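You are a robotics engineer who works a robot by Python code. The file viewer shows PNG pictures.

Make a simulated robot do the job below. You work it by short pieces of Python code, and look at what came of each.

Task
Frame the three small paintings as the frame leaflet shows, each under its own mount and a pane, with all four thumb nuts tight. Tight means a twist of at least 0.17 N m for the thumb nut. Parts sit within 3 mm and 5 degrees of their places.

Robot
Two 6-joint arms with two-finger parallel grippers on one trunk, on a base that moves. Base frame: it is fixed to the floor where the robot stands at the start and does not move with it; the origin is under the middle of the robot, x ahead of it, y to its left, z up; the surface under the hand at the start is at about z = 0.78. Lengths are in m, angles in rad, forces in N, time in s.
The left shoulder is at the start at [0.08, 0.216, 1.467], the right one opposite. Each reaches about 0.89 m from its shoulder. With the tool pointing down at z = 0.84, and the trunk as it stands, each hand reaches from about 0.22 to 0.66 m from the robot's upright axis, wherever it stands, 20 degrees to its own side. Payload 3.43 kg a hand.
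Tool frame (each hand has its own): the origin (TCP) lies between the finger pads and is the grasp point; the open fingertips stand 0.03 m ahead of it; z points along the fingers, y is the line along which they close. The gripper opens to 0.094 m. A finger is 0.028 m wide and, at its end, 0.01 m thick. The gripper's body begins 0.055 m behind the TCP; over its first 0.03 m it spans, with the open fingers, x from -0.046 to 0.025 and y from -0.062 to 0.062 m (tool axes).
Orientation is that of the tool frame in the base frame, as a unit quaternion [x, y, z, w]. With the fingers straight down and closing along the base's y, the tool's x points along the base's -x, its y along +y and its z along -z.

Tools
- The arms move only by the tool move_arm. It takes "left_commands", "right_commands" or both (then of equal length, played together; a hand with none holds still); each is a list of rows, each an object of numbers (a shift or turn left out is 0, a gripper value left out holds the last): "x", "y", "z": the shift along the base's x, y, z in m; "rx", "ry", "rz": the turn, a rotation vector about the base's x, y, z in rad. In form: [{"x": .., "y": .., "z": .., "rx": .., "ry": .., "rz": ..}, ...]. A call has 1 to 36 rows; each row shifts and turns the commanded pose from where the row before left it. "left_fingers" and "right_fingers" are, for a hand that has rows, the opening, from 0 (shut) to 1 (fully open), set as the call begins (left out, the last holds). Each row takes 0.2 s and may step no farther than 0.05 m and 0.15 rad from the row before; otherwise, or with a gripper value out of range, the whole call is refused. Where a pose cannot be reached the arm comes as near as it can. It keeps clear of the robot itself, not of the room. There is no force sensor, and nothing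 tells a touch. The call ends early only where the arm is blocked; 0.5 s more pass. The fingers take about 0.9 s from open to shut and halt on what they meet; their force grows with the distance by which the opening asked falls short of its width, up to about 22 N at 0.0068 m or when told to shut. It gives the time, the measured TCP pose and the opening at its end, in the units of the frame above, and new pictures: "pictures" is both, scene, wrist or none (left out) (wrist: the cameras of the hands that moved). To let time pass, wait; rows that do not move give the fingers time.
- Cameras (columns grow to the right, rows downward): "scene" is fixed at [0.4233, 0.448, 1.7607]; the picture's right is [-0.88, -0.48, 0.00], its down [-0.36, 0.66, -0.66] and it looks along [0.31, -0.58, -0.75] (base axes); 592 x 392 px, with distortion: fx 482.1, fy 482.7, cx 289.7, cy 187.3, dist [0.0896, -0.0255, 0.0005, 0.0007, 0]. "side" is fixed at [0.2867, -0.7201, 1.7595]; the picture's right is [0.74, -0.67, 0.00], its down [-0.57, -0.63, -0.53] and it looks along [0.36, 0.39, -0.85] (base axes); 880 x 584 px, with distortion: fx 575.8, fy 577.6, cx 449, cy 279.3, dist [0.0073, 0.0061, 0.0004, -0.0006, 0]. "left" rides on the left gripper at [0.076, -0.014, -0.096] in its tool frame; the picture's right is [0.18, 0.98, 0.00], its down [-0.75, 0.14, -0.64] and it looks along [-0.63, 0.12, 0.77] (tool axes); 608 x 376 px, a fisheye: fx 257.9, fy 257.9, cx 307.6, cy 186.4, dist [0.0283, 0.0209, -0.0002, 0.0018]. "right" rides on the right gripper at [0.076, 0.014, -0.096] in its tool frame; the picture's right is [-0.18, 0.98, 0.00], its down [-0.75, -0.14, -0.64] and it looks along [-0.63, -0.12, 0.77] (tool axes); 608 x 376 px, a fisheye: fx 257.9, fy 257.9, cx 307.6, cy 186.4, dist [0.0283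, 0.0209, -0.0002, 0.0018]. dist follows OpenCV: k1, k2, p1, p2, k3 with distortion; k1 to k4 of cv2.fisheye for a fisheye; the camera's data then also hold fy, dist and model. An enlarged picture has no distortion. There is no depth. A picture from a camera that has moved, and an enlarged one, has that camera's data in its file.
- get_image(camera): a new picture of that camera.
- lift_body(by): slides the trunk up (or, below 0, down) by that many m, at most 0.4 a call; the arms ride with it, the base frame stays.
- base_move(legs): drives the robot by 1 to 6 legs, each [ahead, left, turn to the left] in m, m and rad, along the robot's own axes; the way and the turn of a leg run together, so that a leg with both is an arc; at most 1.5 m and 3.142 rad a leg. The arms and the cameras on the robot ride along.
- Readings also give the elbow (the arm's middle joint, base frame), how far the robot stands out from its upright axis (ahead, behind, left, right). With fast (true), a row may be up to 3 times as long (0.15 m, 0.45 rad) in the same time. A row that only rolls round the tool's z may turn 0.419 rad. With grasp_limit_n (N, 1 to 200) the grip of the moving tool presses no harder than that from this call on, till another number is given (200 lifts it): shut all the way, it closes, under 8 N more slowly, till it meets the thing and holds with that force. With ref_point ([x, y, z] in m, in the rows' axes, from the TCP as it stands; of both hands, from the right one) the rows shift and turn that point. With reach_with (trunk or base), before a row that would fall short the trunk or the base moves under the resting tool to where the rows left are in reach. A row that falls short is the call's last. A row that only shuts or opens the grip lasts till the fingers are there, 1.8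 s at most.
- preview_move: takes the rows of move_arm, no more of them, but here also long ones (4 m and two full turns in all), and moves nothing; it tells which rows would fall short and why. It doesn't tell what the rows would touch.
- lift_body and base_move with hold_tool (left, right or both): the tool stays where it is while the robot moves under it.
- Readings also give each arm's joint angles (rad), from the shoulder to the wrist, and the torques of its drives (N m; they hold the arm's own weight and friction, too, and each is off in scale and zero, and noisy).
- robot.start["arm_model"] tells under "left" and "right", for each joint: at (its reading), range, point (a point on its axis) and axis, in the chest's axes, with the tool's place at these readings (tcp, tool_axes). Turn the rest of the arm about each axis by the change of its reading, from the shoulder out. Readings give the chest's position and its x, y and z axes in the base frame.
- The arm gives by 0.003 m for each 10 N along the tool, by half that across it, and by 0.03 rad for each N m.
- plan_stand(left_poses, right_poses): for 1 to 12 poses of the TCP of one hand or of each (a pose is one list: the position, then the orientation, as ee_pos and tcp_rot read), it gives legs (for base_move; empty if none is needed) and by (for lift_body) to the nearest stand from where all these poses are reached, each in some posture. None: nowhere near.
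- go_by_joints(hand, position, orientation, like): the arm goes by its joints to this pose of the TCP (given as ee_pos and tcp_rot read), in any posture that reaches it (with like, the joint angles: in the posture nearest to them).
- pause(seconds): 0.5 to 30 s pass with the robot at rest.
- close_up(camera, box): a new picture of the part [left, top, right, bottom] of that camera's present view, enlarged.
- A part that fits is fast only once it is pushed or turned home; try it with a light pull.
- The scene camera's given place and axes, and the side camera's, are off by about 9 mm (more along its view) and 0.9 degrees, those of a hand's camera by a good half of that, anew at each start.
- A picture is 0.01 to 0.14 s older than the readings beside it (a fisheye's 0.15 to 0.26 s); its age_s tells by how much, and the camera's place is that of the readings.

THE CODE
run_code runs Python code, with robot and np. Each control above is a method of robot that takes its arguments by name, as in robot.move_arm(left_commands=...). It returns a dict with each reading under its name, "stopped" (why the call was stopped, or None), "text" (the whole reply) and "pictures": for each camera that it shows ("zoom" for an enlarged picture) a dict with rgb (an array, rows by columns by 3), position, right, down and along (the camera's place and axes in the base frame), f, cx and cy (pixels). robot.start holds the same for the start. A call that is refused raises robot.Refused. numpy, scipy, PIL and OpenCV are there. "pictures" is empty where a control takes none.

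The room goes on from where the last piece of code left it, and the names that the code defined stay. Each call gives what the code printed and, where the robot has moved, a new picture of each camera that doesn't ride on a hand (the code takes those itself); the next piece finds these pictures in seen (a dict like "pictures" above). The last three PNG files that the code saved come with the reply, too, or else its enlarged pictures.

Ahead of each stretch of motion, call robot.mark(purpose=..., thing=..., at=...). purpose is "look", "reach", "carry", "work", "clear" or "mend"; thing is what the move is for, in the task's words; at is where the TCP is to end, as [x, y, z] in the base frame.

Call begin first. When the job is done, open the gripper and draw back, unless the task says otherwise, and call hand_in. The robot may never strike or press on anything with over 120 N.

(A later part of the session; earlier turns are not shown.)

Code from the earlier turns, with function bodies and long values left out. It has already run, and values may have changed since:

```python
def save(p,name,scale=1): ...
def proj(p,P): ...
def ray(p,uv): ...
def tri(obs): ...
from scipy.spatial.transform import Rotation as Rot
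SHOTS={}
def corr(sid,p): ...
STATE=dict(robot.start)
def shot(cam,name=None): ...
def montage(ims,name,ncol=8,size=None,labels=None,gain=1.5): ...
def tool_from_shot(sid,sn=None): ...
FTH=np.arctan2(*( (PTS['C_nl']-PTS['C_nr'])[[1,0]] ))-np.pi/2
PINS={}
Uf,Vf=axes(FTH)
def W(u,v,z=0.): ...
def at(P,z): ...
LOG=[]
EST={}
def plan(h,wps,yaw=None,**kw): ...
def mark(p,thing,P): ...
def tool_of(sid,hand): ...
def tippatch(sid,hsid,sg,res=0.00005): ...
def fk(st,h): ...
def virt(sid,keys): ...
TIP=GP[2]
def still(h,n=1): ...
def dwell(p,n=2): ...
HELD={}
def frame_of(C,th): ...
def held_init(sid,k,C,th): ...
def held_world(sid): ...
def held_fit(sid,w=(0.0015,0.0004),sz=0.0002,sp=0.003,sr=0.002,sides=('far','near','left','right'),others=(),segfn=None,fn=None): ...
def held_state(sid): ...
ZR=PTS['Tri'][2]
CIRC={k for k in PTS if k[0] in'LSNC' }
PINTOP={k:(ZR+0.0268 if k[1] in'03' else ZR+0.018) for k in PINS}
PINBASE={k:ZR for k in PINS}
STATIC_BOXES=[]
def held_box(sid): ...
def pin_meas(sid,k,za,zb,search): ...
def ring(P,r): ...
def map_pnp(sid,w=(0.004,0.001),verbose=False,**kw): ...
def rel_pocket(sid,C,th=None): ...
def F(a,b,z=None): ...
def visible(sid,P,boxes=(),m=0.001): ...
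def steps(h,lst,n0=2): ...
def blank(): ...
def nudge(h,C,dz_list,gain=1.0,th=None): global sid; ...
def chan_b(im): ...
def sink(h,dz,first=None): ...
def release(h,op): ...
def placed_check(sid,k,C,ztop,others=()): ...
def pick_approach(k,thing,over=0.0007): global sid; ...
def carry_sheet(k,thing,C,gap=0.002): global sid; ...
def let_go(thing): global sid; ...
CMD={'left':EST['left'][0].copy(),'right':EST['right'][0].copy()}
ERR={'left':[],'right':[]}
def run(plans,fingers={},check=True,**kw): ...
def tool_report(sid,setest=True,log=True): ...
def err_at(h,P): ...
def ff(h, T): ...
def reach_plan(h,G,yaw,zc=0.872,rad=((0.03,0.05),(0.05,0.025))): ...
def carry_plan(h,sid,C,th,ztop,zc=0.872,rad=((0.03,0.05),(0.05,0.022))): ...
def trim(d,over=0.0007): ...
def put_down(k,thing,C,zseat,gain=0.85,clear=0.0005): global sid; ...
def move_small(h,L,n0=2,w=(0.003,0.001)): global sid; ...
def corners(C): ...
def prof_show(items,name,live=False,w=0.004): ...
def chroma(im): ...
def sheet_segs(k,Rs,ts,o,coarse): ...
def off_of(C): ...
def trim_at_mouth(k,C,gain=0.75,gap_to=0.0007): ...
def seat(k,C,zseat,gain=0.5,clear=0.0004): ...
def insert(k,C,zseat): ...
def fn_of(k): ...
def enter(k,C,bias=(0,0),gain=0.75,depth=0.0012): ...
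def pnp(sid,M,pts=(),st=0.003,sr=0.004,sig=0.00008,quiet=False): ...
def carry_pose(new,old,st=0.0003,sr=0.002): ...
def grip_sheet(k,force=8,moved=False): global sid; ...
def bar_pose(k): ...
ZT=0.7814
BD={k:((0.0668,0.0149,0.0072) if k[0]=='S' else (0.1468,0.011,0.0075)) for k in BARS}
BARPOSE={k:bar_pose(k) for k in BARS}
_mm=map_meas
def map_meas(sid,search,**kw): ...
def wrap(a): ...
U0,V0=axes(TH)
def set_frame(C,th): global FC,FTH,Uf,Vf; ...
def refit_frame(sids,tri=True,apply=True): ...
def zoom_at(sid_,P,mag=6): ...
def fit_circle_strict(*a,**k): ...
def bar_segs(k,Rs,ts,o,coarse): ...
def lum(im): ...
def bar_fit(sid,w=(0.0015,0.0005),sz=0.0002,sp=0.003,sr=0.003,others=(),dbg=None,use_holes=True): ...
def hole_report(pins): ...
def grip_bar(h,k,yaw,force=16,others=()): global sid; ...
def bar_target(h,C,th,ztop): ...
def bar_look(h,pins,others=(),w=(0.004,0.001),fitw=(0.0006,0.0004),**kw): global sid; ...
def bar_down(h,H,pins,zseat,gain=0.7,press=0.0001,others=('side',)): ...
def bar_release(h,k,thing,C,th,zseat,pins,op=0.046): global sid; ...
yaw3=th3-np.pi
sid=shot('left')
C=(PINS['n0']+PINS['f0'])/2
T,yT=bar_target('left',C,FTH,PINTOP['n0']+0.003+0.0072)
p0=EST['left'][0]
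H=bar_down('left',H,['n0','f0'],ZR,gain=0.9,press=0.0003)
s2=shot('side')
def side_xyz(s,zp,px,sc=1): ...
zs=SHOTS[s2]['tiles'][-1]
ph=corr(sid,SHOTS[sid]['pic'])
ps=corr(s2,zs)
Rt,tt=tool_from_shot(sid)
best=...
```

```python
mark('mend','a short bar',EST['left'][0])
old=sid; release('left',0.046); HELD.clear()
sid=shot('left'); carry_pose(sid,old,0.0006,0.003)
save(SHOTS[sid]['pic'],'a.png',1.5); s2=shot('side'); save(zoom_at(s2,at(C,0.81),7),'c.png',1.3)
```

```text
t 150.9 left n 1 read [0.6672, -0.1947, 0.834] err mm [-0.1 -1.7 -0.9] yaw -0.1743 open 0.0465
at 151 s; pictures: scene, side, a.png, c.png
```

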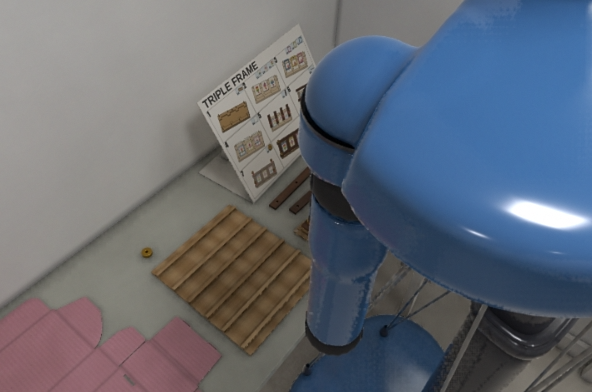

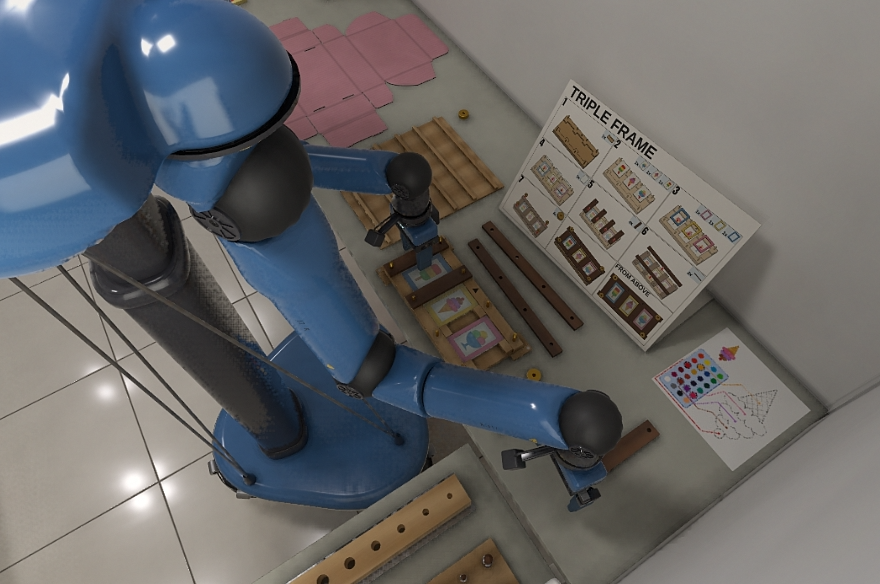

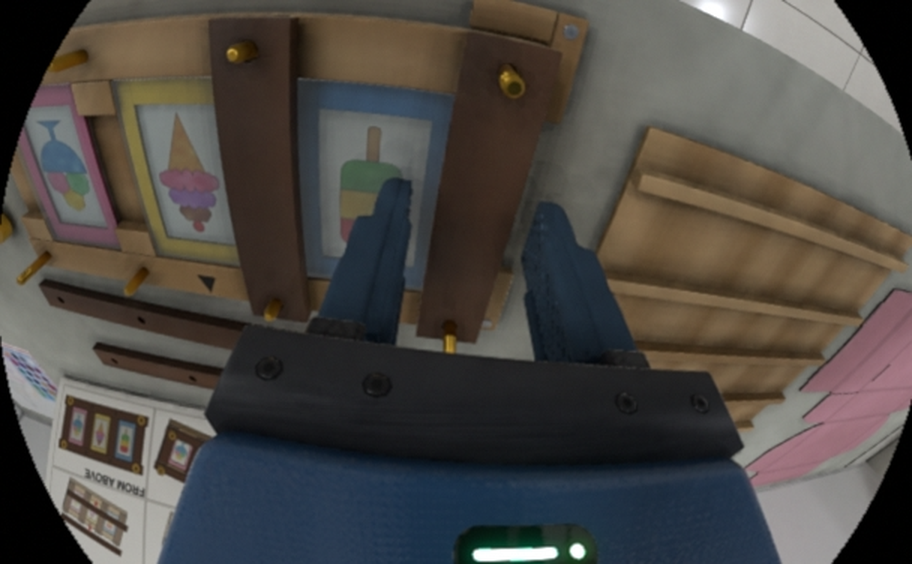

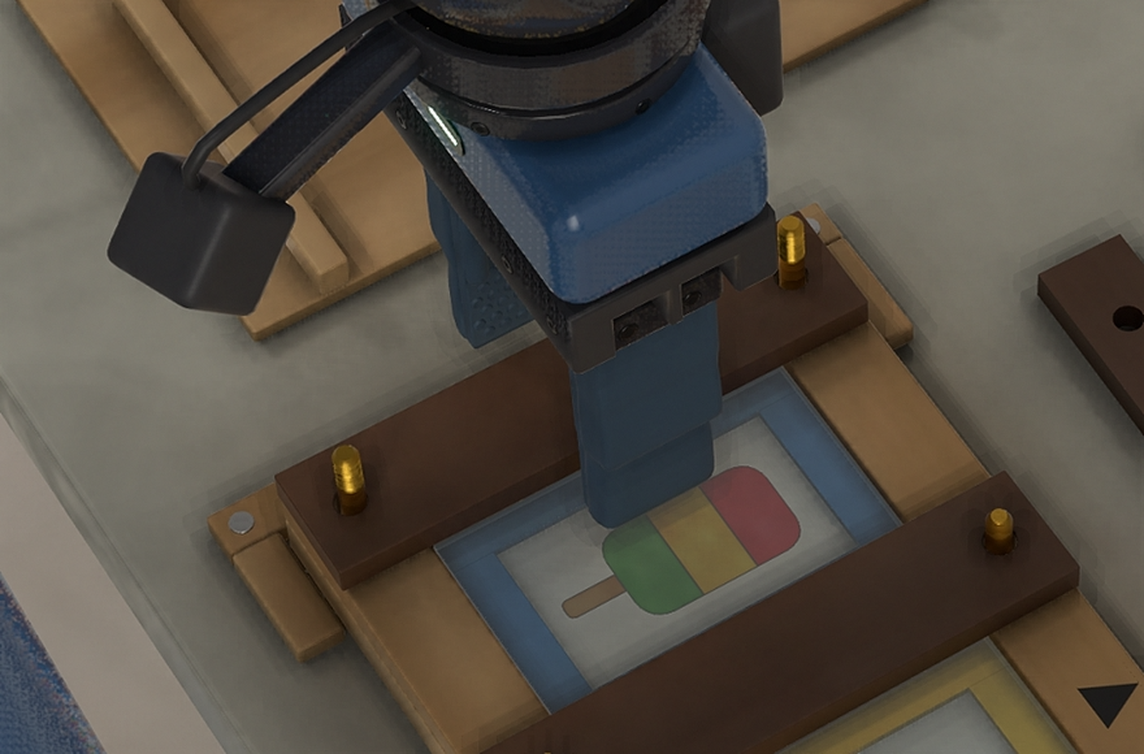

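```python
STATIC_BOXES.append((np.array(C),FTH,0.0668,0.0149,ZR,ZR+0.0067))
for p in('n0','f0'): PINBASE[p]=ZR+0.0072
map_pnp(sid,w=(0.002,0.001)); tool_report(sid)
c1,th1=BARPOSE['S1']
sr_=shot('right'); map_pnp(sr_,w=(0.004,0.001),maxd=0.45); tool_report(sr_)
G=at(c1,ZT+TIP+0.002); mark('reach','a short bar',G)
pr=plan('right',[at(G,0.85),G],th1,rad=[(0.05,0.028)],s0=0.006,s1=0.004,yspan=(0.05,0.7),n=11)
p0=EST['left'][0]; pl=plan('left',[at(p0,0.874),W(0.71,0.11,0.868)],rad=[(0.025,0.05)],s1=0.008,n=11)
run({'left':pl,'right':dwell(pr)},{'right':0.046})
sid=shot('right'); CIRC.discard('S1n'); dbg=[]; map_pnp(sid,w=(0.004,0.001),verbose=True,dbg=dbg); R,t,tip,yaw=tool_report(sid); print('tip-bar',(tip-c1)*1e3,'above table',(tip[2]-ZT)*1e3,yaw-th1)
save(SHOTS[sid]['pic'],'a.png',1.5); sl=shot('left'); save(SHOTS[sl]['pic'],'c.png',1.5); map_pnp(sl,w=(0.004,0.001),maxd=0.45); tool_report(sl)
s2=shot('side')
montage([tippatch(sid,sid,1)[0],tippatch(sid,sid,-1)[0],tippatch(s2,sid,1)[0],tippatch(s2,sid,-1)[0]],'b.png',2,None,gain=1)
```

```text
pnp left106 n 13 rms 0.045 med 0.020 corr [-1.3  0.4 -1.1  0.4  2.1  1.6] sd [0.99 1.11 0.32 0.06 0.07 0.14]
  used ['n0', 'f1', 'f2', 'f3', 'n1'] ['C_nl', 'LA2', 'LB2', 'Tri'] edges 0
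tool left106 tcp [ 0.6674 -0.1933  0.8348] tip [ 0.6673 -0.1934  0.8049] yaw -0.1744 lean ahead -0.0005 left -0.0023 vs read [0.2 1.4 0.8]
pnp right108 n 24 rms 0.098 med 0.035 corr [-1.9 -0.2 -0.8  0.4  1.2  0.2] sd [0.44 0.47 0.32 0.08 0.08 0.1 ]
  used ['f3'] ['C_fr', 'LA2', 'LA3', 'LB2', 'LB3', 'N1', 'N2', 'N3', 'S1f', 'S1n', 'S2n'] edges 1
tool right108 tcp [ 0.5551 -0.6645  0.8717] tip [ 0.555  -0.6645  0.8417] yaw -0.3418 lean ahead -0.0011 left -0.0009 vs read [-0.5  1.5  1. ]
t 153.6 left n 13 read [0.7172, -0.0231, 0.8671] err mm [-0.9  0.8 -0.9] yaw -0.1743 open 0.0465
t 153.6 right n 13 read [0.6586, -0.6094, 0.8127] err mm [-0.7 -3.2 -0.7] yaw -0.4313 open 0.0456
pnp right109 n 28 rms 0.025 med 0.021 corr [-0.2 -0.2 -0.3  0.   0.6  0.1] sd [0.66 0.66 0.47 0.05 0.06 0.04]
  used [] ['C_fr', 'LA3', 'LB3', 'N1', 'S1f', 'S2n'] edges 16
[ 0.02  0.03  0.03  0.02  0.04 -0.05  0.02  0.03  0.05  0.05 -0.03 -0.03 -0.03 -0.02 -0.01 -0.02  0.02  0.01 -0.   -0.01 -0.01  0.01 -0.01 -0.02  0.03  0.01
 -0.02 -0.    0.  ]
tool right109 tcp [ 0.659  -0.6068  0.8141] tip [ 0.659  -0.6067  0.7841] yaw -0.4318 lean ahead -0.0039 left 0.0013 vs read [0.4 2.6 1.4]
tip-bar [-0.3063 -0.5368 -4.4971] above table 2.7221493645336325 -0.0030977521395759156
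pnp left110 n 12 rms 0.060 med 0.028 corr [-2.7  1.2  0.6  0.2  1.7  0.3] sd [1.   1.21 0.71 0.2  0.27 0.49]
  used ['f0', 'f1'] ['C_fl', 'LA0', 'LA1', 'LB0', 'LB1'] edges 0
tool left110 tcp [ 0.7167 -0.0235  0.8679] tip [ 0.7166 -0.0236  0.838 ] yaw -0.1742 lean ahead -0.0011 left -0.0039 vs read [-0.5 -0.4  0.8]
at 154 s; pictures: scene, side, a.png, c.png, b.png
```

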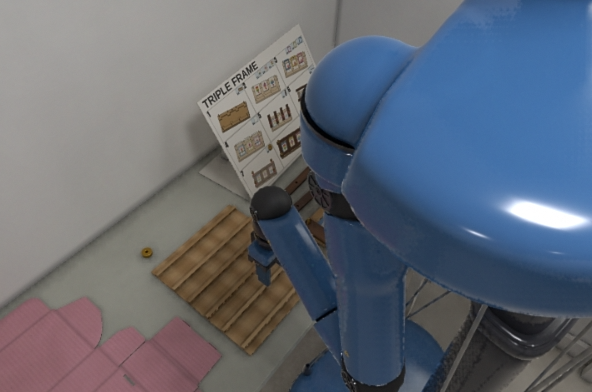

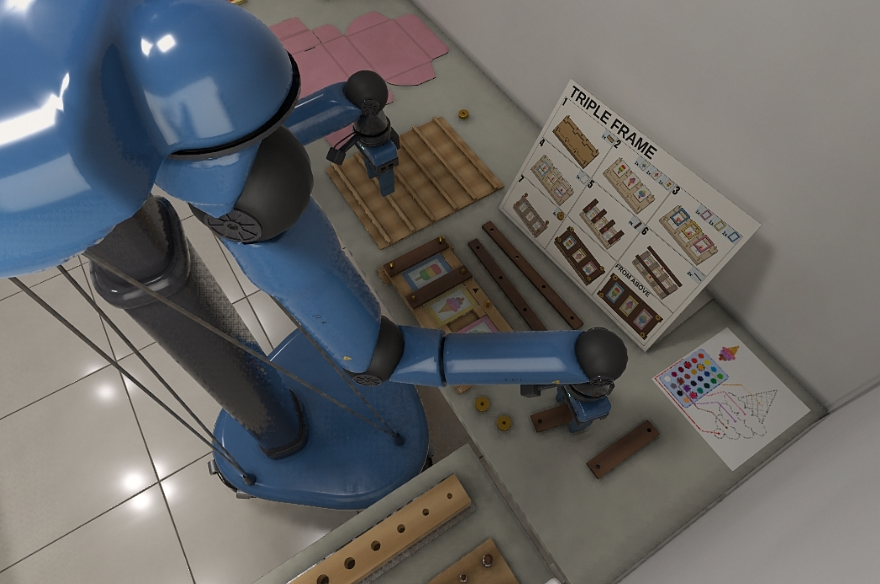

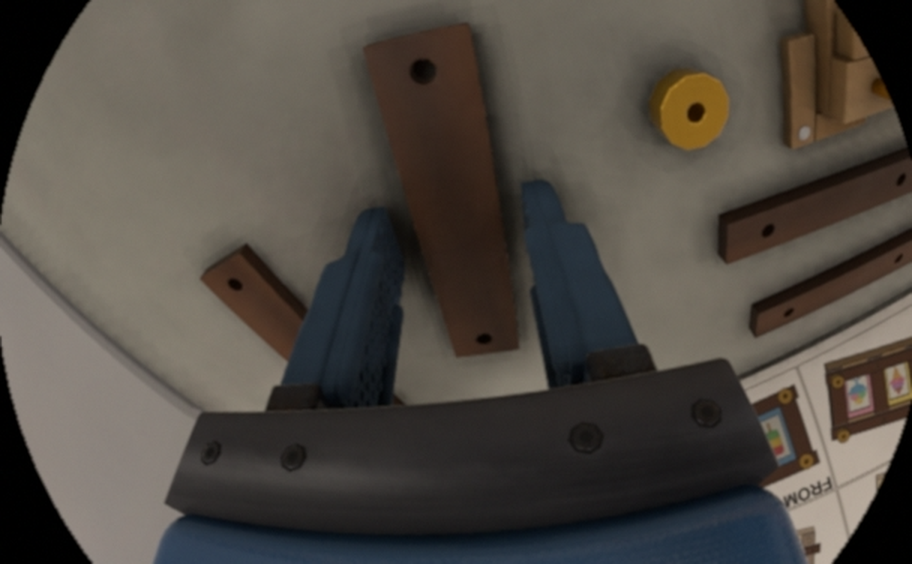

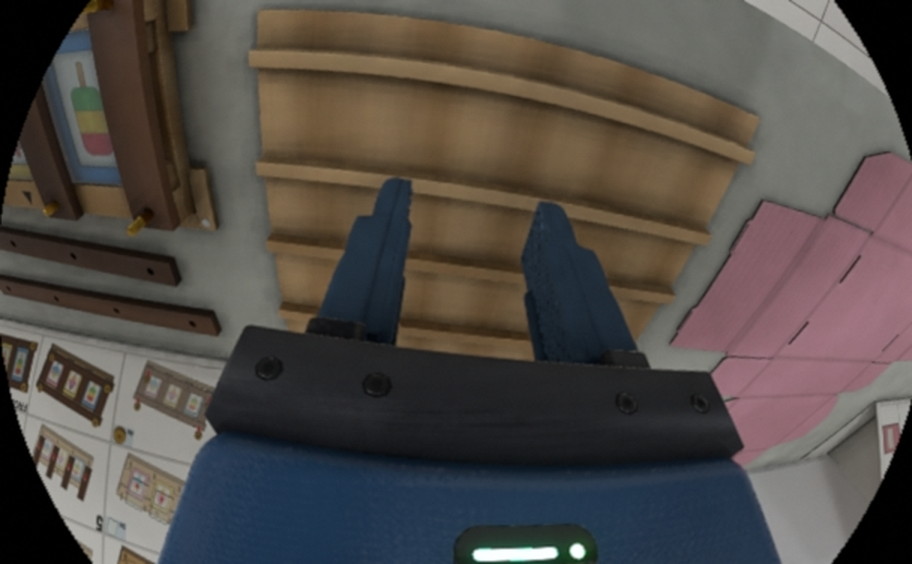

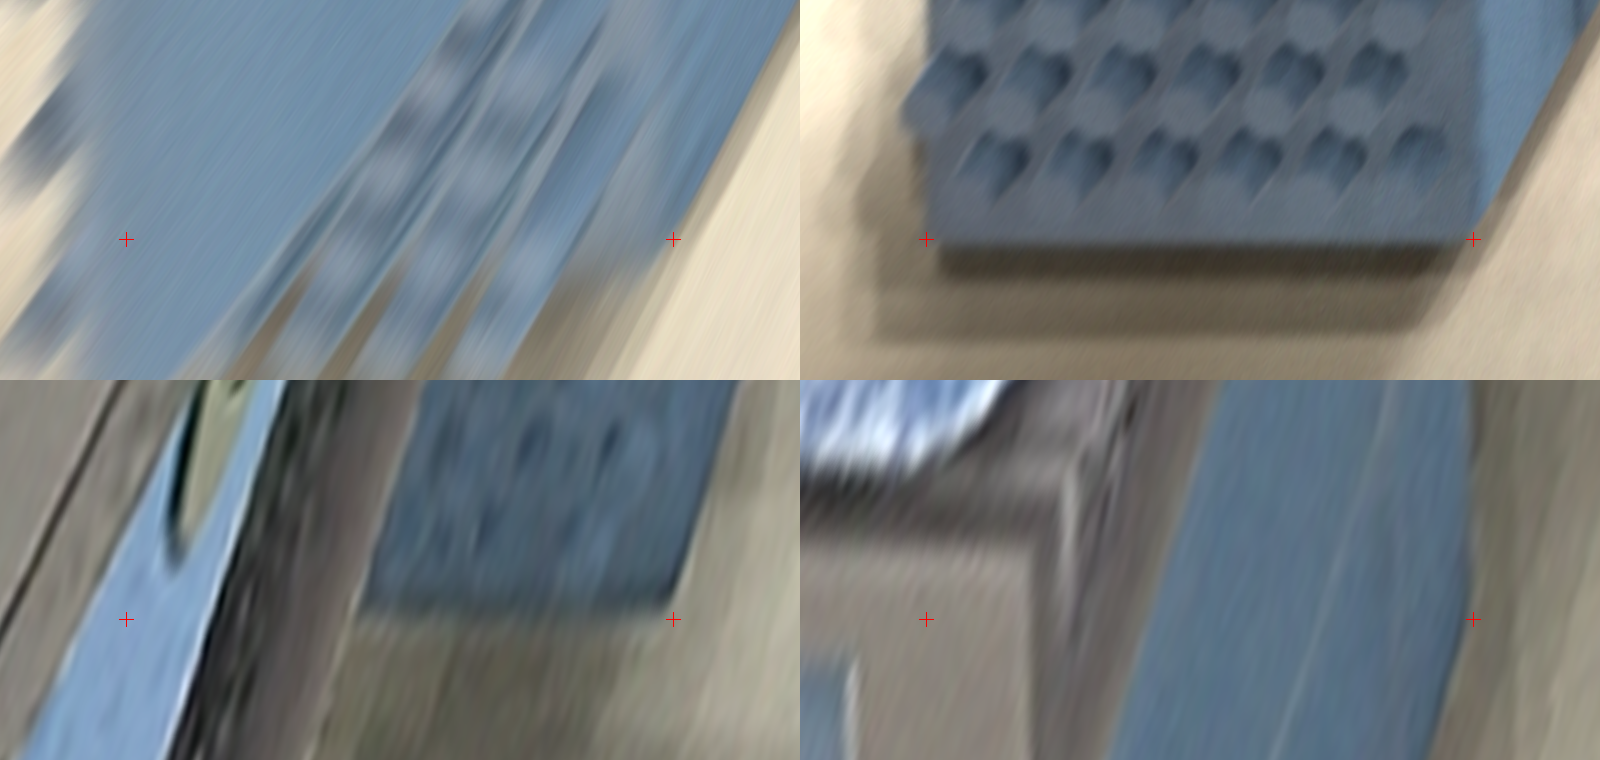

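```python
import inspect
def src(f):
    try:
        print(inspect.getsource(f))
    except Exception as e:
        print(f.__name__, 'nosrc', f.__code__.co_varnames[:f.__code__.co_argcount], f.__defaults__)
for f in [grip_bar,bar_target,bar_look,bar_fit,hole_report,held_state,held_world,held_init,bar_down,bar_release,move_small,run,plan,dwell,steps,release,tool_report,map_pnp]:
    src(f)
print(STATE)
print(EST)
print(BARPOSE)
print(PINS)
print(CIRC)
```

```text
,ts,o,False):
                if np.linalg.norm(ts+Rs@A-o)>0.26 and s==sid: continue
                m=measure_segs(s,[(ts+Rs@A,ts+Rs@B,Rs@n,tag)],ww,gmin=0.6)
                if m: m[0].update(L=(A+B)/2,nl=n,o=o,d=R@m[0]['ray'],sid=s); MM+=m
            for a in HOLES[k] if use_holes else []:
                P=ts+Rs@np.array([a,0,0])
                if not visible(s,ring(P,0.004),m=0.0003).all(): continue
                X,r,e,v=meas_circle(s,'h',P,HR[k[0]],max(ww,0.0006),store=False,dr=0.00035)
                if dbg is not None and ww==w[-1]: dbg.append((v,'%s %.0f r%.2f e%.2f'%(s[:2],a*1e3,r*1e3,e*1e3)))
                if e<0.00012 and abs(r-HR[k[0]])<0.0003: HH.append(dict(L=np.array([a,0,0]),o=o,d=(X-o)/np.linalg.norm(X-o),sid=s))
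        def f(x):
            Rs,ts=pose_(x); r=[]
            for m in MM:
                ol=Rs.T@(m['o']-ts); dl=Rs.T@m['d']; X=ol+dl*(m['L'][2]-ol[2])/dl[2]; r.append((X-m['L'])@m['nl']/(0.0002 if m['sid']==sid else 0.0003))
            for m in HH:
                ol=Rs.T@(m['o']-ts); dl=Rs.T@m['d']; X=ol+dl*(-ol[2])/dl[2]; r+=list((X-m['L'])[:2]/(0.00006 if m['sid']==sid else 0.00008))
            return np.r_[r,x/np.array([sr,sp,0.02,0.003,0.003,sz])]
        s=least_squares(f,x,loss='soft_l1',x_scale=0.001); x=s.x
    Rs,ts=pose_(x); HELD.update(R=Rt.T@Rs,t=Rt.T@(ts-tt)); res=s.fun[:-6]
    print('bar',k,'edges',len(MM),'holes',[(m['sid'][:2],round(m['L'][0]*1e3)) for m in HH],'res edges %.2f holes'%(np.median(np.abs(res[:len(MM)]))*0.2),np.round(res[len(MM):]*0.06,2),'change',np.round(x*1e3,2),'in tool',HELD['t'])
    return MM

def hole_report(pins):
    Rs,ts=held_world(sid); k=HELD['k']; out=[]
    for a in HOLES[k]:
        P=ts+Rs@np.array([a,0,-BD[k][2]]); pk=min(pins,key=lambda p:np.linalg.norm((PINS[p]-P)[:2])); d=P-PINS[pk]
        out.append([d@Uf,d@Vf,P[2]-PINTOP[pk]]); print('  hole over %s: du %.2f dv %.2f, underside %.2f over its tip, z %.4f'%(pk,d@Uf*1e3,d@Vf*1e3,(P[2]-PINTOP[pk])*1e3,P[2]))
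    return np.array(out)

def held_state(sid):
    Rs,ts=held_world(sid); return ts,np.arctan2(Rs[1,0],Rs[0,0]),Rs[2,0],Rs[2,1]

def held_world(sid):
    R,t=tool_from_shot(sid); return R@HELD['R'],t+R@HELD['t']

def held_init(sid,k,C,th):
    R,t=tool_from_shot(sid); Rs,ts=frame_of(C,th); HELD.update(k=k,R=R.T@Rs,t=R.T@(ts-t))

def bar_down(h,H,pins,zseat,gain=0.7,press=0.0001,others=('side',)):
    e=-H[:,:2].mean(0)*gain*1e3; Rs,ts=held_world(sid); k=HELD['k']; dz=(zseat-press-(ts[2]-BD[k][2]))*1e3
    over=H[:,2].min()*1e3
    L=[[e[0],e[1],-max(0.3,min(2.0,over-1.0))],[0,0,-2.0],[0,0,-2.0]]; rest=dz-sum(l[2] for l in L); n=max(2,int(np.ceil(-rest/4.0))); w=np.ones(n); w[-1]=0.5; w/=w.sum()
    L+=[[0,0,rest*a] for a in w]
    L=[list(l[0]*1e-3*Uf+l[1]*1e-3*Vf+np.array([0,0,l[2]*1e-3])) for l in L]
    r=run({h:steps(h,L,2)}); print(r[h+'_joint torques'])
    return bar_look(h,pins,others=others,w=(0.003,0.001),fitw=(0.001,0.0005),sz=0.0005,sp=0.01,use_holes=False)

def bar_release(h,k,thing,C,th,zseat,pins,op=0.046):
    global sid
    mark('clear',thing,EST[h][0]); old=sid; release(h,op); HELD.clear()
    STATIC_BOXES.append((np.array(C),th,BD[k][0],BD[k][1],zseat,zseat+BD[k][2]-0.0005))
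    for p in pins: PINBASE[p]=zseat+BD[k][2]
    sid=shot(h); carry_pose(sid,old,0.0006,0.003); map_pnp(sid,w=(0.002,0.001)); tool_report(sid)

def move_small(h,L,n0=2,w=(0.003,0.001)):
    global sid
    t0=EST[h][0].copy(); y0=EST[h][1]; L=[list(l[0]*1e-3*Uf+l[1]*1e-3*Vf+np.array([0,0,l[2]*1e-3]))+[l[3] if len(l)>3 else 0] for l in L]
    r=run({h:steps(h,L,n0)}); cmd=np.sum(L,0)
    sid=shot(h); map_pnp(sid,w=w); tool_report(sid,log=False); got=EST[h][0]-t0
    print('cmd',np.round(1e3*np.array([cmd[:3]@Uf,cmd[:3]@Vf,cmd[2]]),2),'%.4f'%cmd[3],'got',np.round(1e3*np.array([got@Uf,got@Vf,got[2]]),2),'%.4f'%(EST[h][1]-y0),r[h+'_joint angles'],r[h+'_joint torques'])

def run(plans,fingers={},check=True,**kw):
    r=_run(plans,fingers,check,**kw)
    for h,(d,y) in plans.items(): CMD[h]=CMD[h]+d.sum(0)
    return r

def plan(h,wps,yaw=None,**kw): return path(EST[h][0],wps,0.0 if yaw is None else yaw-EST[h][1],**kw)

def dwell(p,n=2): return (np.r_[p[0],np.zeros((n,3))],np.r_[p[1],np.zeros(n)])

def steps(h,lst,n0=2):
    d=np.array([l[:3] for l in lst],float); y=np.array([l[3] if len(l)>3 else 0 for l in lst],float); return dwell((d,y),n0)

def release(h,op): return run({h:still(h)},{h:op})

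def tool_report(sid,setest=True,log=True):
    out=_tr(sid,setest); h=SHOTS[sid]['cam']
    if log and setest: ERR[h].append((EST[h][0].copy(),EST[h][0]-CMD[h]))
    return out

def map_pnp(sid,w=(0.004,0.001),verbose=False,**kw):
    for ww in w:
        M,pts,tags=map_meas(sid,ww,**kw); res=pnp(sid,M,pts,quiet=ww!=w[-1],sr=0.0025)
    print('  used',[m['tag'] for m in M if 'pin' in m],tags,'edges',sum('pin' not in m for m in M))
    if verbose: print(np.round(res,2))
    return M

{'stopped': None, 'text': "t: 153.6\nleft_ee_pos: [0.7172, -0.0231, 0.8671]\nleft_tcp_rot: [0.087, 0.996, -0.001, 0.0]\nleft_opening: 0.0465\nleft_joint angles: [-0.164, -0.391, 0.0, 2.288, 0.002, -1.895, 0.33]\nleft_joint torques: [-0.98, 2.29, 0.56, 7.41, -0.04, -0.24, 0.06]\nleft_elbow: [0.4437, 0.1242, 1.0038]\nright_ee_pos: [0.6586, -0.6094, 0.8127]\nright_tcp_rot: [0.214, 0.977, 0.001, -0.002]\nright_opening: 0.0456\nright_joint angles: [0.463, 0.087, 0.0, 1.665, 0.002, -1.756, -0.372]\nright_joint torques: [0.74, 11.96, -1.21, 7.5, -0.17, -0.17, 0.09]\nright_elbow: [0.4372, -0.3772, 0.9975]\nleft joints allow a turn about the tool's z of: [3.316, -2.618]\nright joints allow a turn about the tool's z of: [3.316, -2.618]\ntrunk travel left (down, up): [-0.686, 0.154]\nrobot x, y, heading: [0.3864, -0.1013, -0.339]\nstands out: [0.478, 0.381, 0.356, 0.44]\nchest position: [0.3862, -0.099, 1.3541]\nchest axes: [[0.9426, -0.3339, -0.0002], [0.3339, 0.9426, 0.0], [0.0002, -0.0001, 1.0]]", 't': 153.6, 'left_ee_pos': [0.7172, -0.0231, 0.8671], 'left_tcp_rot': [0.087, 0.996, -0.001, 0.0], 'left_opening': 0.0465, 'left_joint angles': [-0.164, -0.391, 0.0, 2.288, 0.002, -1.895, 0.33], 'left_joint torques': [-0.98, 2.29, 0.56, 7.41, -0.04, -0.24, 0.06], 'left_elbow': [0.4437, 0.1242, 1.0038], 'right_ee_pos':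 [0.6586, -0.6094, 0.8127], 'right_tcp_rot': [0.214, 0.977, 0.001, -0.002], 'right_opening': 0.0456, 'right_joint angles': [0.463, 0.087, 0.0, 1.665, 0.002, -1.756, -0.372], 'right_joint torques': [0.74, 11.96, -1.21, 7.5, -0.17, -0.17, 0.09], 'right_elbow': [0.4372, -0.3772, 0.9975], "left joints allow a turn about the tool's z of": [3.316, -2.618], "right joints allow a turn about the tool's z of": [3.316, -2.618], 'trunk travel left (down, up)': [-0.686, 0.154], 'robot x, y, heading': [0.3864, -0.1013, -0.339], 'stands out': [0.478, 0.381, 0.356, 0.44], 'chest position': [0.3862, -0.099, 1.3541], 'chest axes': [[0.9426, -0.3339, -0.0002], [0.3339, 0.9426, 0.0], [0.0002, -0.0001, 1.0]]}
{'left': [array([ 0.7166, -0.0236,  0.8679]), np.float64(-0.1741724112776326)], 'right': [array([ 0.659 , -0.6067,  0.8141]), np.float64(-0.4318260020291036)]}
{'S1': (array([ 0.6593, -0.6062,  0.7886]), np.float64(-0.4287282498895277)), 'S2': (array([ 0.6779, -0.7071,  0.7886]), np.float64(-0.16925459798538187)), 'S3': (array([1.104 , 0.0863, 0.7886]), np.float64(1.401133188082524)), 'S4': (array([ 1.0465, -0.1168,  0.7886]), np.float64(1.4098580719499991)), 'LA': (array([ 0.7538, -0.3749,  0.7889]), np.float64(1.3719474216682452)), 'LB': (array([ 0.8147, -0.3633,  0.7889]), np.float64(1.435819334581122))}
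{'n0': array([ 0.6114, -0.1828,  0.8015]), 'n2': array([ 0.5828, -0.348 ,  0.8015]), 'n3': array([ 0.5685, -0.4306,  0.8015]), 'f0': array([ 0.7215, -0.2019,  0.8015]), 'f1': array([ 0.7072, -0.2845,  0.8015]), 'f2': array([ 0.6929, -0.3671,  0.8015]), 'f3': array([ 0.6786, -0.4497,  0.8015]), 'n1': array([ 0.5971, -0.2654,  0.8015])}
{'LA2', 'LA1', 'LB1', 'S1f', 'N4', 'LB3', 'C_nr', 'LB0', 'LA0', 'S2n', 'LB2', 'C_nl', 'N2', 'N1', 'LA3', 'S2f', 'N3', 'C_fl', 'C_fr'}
at 154 s; pictures: none, as the robot has not moved
```

```python
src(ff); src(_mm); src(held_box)
print(sid, th1)
mark('reach','short bar',EST['right'][0])
grip_bar('right','S1',th1)
save(SHOTS[sid]['pic'],'a.png',2)
```

```text
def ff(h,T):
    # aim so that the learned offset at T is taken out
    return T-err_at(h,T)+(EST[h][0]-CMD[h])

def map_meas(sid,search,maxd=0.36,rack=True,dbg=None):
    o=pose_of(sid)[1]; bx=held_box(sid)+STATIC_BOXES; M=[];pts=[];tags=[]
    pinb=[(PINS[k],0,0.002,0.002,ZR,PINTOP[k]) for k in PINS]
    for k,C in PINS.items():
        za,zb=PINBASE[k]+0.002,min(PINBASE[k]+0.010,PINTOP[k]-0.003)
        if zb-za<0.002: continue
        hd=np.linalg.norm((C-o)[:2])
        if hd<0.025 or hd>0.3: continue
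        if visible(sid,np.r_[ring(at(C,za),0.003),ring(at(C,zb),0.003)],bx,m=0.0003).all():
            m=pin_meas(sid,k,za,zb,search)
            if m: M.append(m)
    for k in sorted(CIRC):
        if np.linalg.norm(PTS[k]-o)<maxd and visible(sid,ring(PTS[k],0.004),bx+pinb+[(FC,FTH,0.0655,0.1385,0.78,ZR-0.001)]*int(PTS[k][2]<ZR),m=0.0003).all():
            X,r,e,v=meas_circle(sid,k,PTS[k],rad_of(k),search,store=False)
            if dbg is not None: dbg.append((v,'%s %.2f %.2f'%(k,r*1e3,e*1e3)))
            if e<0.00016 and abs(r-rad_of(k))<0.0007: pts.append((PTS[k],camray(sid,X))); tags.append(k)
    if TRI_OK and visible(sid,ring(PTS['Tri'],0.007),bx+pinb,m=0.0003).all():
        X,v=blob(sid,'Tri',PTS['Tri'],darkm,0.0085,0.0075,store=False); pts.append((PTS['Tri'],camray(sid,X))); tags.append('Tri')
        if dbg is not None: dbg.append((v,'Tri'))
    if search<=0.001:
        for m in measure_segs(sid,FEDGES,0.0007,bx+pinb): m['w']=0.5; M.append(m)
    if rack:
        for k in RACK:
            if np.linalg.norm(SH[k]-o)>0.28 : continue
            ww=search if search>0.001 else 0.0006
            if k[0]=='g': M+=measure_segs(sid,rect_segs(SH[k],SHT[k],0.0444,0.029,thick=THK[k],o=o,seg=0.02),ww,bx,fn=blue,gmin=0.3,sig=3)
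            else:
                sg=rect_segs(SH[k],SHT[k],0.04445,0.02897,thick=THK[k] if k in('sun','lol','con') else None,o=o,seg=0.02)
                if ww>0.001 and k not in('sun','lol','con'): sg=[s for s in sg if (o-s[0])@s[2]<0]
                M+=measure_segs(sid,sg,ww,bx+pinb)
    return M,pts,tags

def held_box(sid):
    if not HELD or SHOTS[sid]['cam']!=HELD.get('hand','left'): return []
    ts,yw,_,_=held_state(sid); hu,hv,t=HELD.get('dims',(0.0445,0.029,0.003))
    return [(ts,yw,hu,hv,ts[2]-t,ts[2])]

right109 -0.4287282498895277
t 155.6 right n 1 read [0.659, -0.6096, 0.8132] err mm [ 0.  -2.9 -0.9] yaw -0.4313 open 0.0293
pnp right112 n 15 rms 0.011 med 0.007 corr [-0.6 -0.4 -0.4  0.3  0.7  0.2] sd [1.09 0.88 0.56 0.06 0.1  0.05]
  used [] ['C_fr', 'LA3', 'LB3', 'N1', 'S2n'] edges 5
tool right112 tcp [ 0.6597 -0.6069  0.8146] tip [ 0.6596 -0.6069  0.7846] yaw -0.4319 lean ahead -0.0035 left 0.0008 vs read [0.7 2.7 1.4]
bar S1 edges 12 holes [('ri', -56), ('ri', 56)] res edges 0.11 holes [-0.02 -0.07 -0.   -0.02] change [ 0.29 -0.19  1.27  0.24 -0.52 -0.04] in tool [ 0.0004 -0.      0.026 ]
at 156 s; pictures: scene, side, b.png, a.png
```

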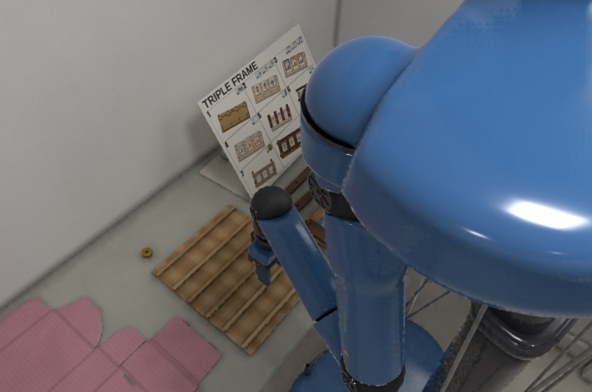

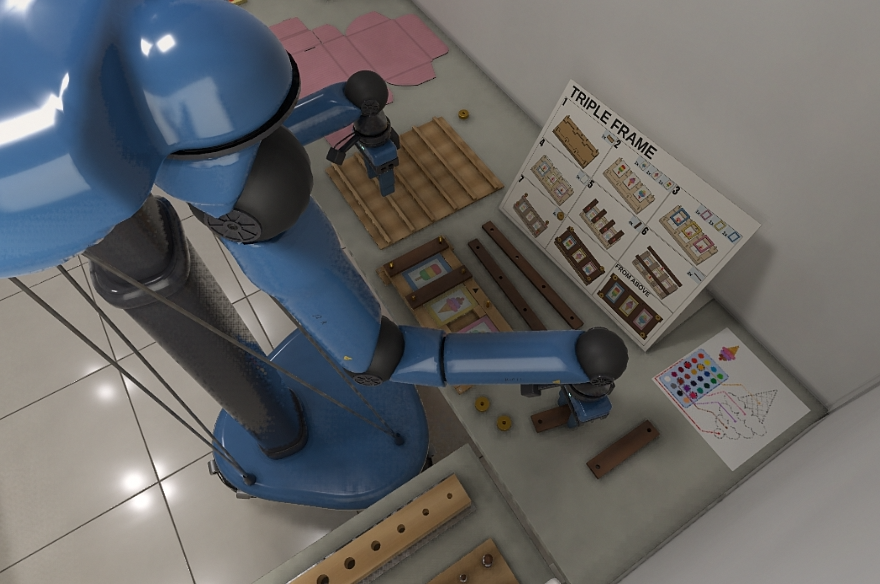

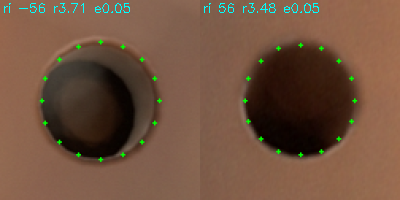

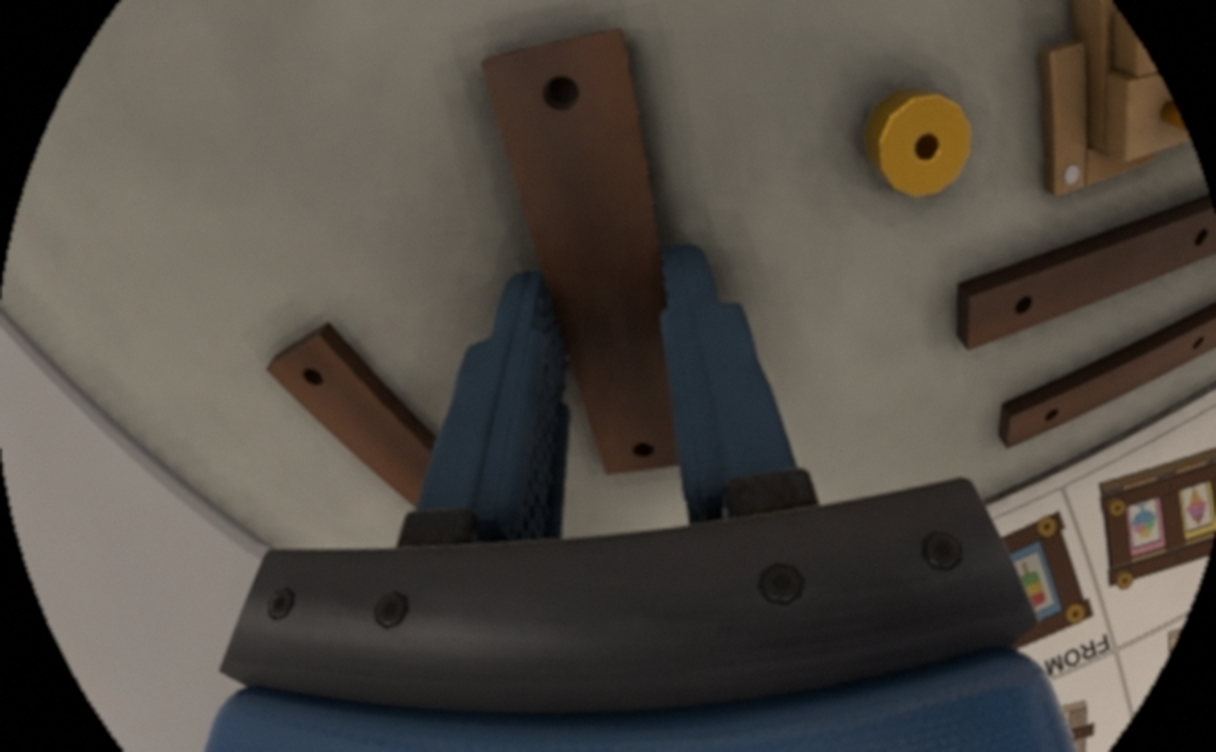

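```python
h='right'; pins=['n2','f2']; C2=(PINS['n2']+PINS['f2'])/2
print(C2, EST[h][0]-CMD[h], ERR[h][-3:])
T,yT=bar_target(h,C2,FTH,PINTOP['n2']+0.003+BD['S'][2] if 'S' in BD else PINTOP['n2']+0.003+BD['S1'][2])
p0=EST[h][0].copy(); print(T,yT)
mark('carry','short bar',at(T,T[2]-0.021))
r=run({h:dwell(plan(h,[at(p0,0.877),at(T,0.877),T],yT,rad=[(0.03,0.05),(0.04,0.016)],s0=0.005,s1=0.003,yspan=(0.17,0.8)))})
H=bar_look(h,pins,others=['side'])
save(SHOTS[sid]['pic'],'a.png',2)
```

```text
[ 0.6379 -0.3576  0.8015] [-0.001   0.0013  0.0029] [(array([ 0.555 , -0.6645,  0.8717]), array([-0.0014,  0.002 ,  0.0017])), (array([ 0.659 , -0.6067,  0.8141]), array([-0.0017,  0.0015,  0.0024])), (array([ 0.6596, -0.6069,  0.8146]), array([-0.001 ,  0.0013,  0.0029]))]
[ 0.6386 -0.3572  0.8553] -0.1759574364177382
t 158.7 right n 15 read [0.6383, -0.3578, 0.852] err mm [-0.3 -0.6 -3.3] yaw -0.1743 open 0.0293
pnp right113 n 17 rms 0.100 med 0.018 corr [-0.7 -0.1  1.3  0.1  0.4  1.7] sd [0.54 0.77 0.39 0.08 0.13 0.08]
  used ['n3', 'f0', 'f1', 'f3', 'n1'] ['C_nr', 'LA0', 'LA2', 'N1', 'N2', 'N3'] edges 0
tool right113 tcp [ 0.6387 -0.3568  0.8539] tip [ 0.6386 -0.3569  0.8239] yaw -0.1753 lean ahead -0.0022 left -0.0030 vs read [0.4 1.  1.9]
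bar S1 edges 23 holes [('ri', -56), ('ri', 56), ('si', -56)] res edges 0.05 holes [-0.02 -0.01 -0.    0.01  0.01 -0.03] change [-0.09 -2.89 -0.79  0.1  -0.05 -0.21] in tool [ 0.0003 -0.0001  0.0262]
  pitch 0.0044 roll -0.0037
  hole over n2: du 0.36 dv 0.66, underside 0.69 over its tip, z 0.8202
  hole over f2: du 0.39 dv 0.64, underside 1.18 over its tip, z 0.8207
at 159 s; pictures: scene, side, b.png, a.png
```

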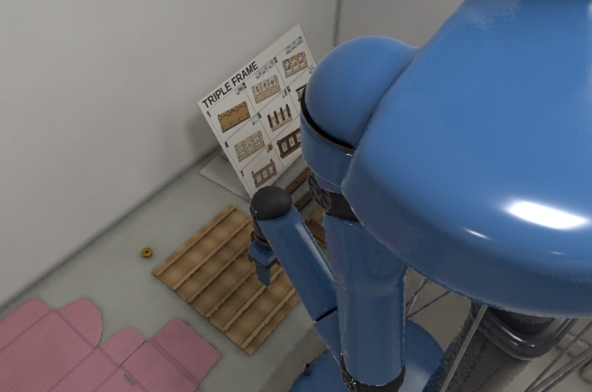

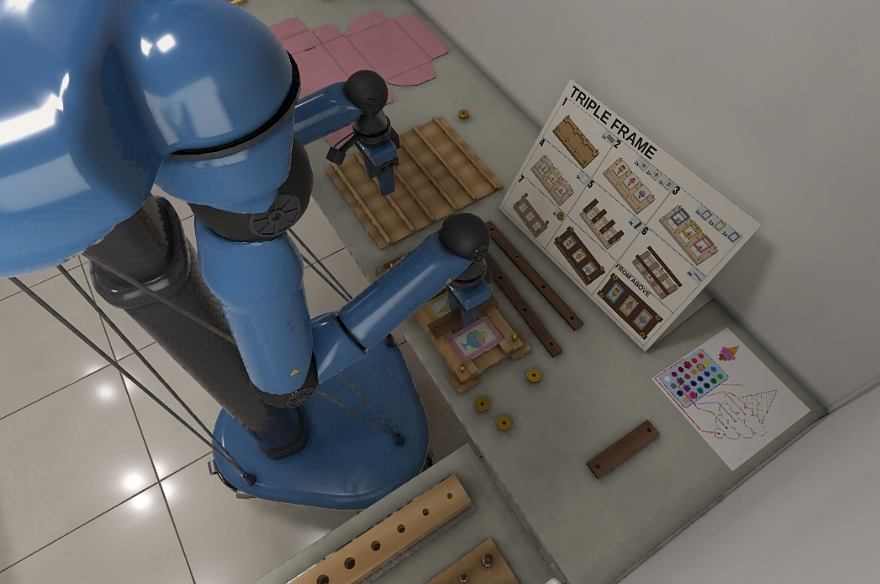

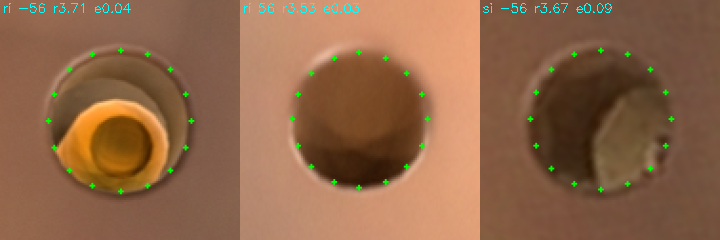

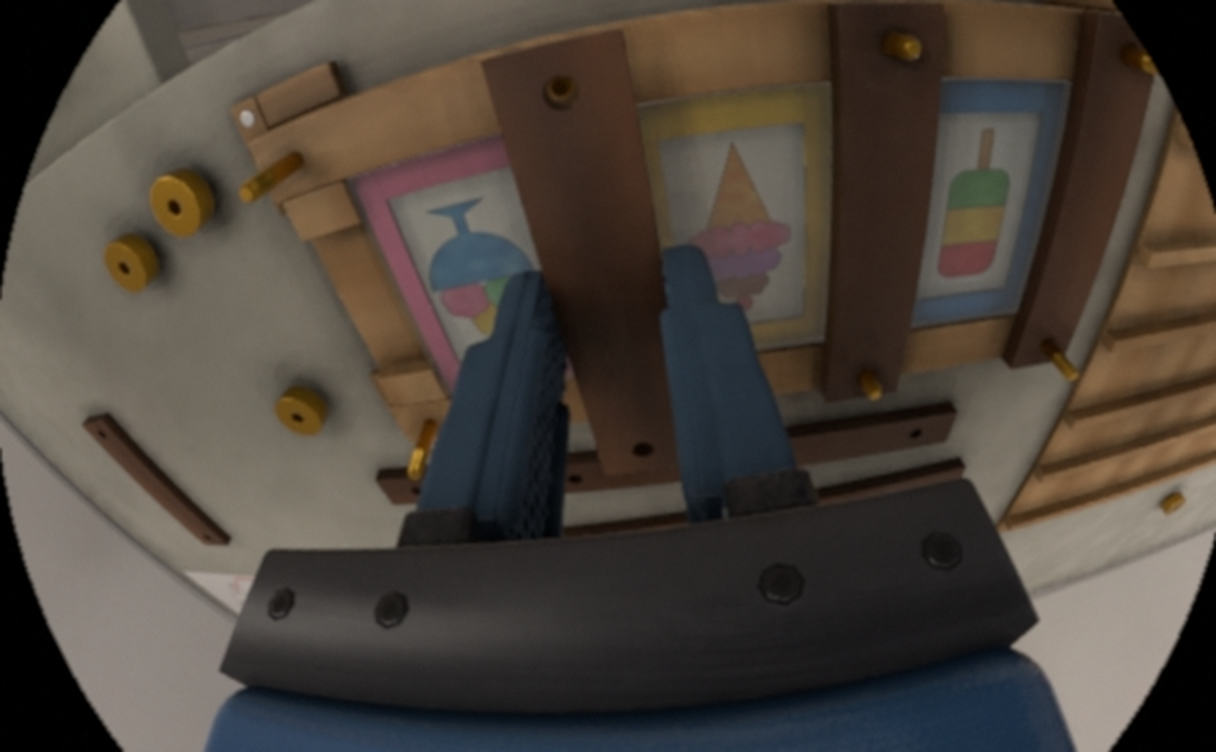

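```python
H=bar_down(h,H,pins,ZR,gain=0.9,press=-0.0003)
save(SHOTS[sid]['pic'],'a.png',2)
s2=shot('side'); z=robot.close_up(camera='side',box=[400,270,560,400]); save(z['pictures']['zoom'],'c.png',1)
```

```text
t 160.6 right n 9 read [0.6383, -0.3582, 0.8336] err mm [ 0.1 -0.8 -1.7] yaw -0.1743 open 0.0293
[0.98, 4.3, -1.2, 7.17, -0.16, -0.14, 0.06]
pnp right115 n 14 rms 0.157 med 0.094 corr [-0.7  0.3  1.4 -0.2 -1.   1.2] sd [0.53 1.2  0.69 0.13 0.17 0.12]
  used ['n3', 'f0', 'f1', 'n1'] ['C_nr', 'LA0', 'LA2', 'N1', 'N2'] edges 0
tool right115 tcp [ 0.6376 -0.3577  0.8348] tip [ 0.6375 -0.3578  0.8048] yaw -0.1753 lean ahead -0.0035 left -0.0030 vs read [-0.7  0.5  1.2]
bar S1 edges 23 holes [] res edges 0.06 holes [] change [-0.2   0.58 -0.28 -0.5   0.07  0.32] in tool [ 0.0008 -0.      0.0259]
  pitch 0.0025 roll -0.0038
  hole over n2: du -1.11 dv -0.33, underside -17.96 over its tip, z 0.8016
  hole over f2: du -1.08 dv -0.38, underside -17.69 over its tip, z 0.8018
at 161 s; pictures: scene, side, a.png, c.png
```

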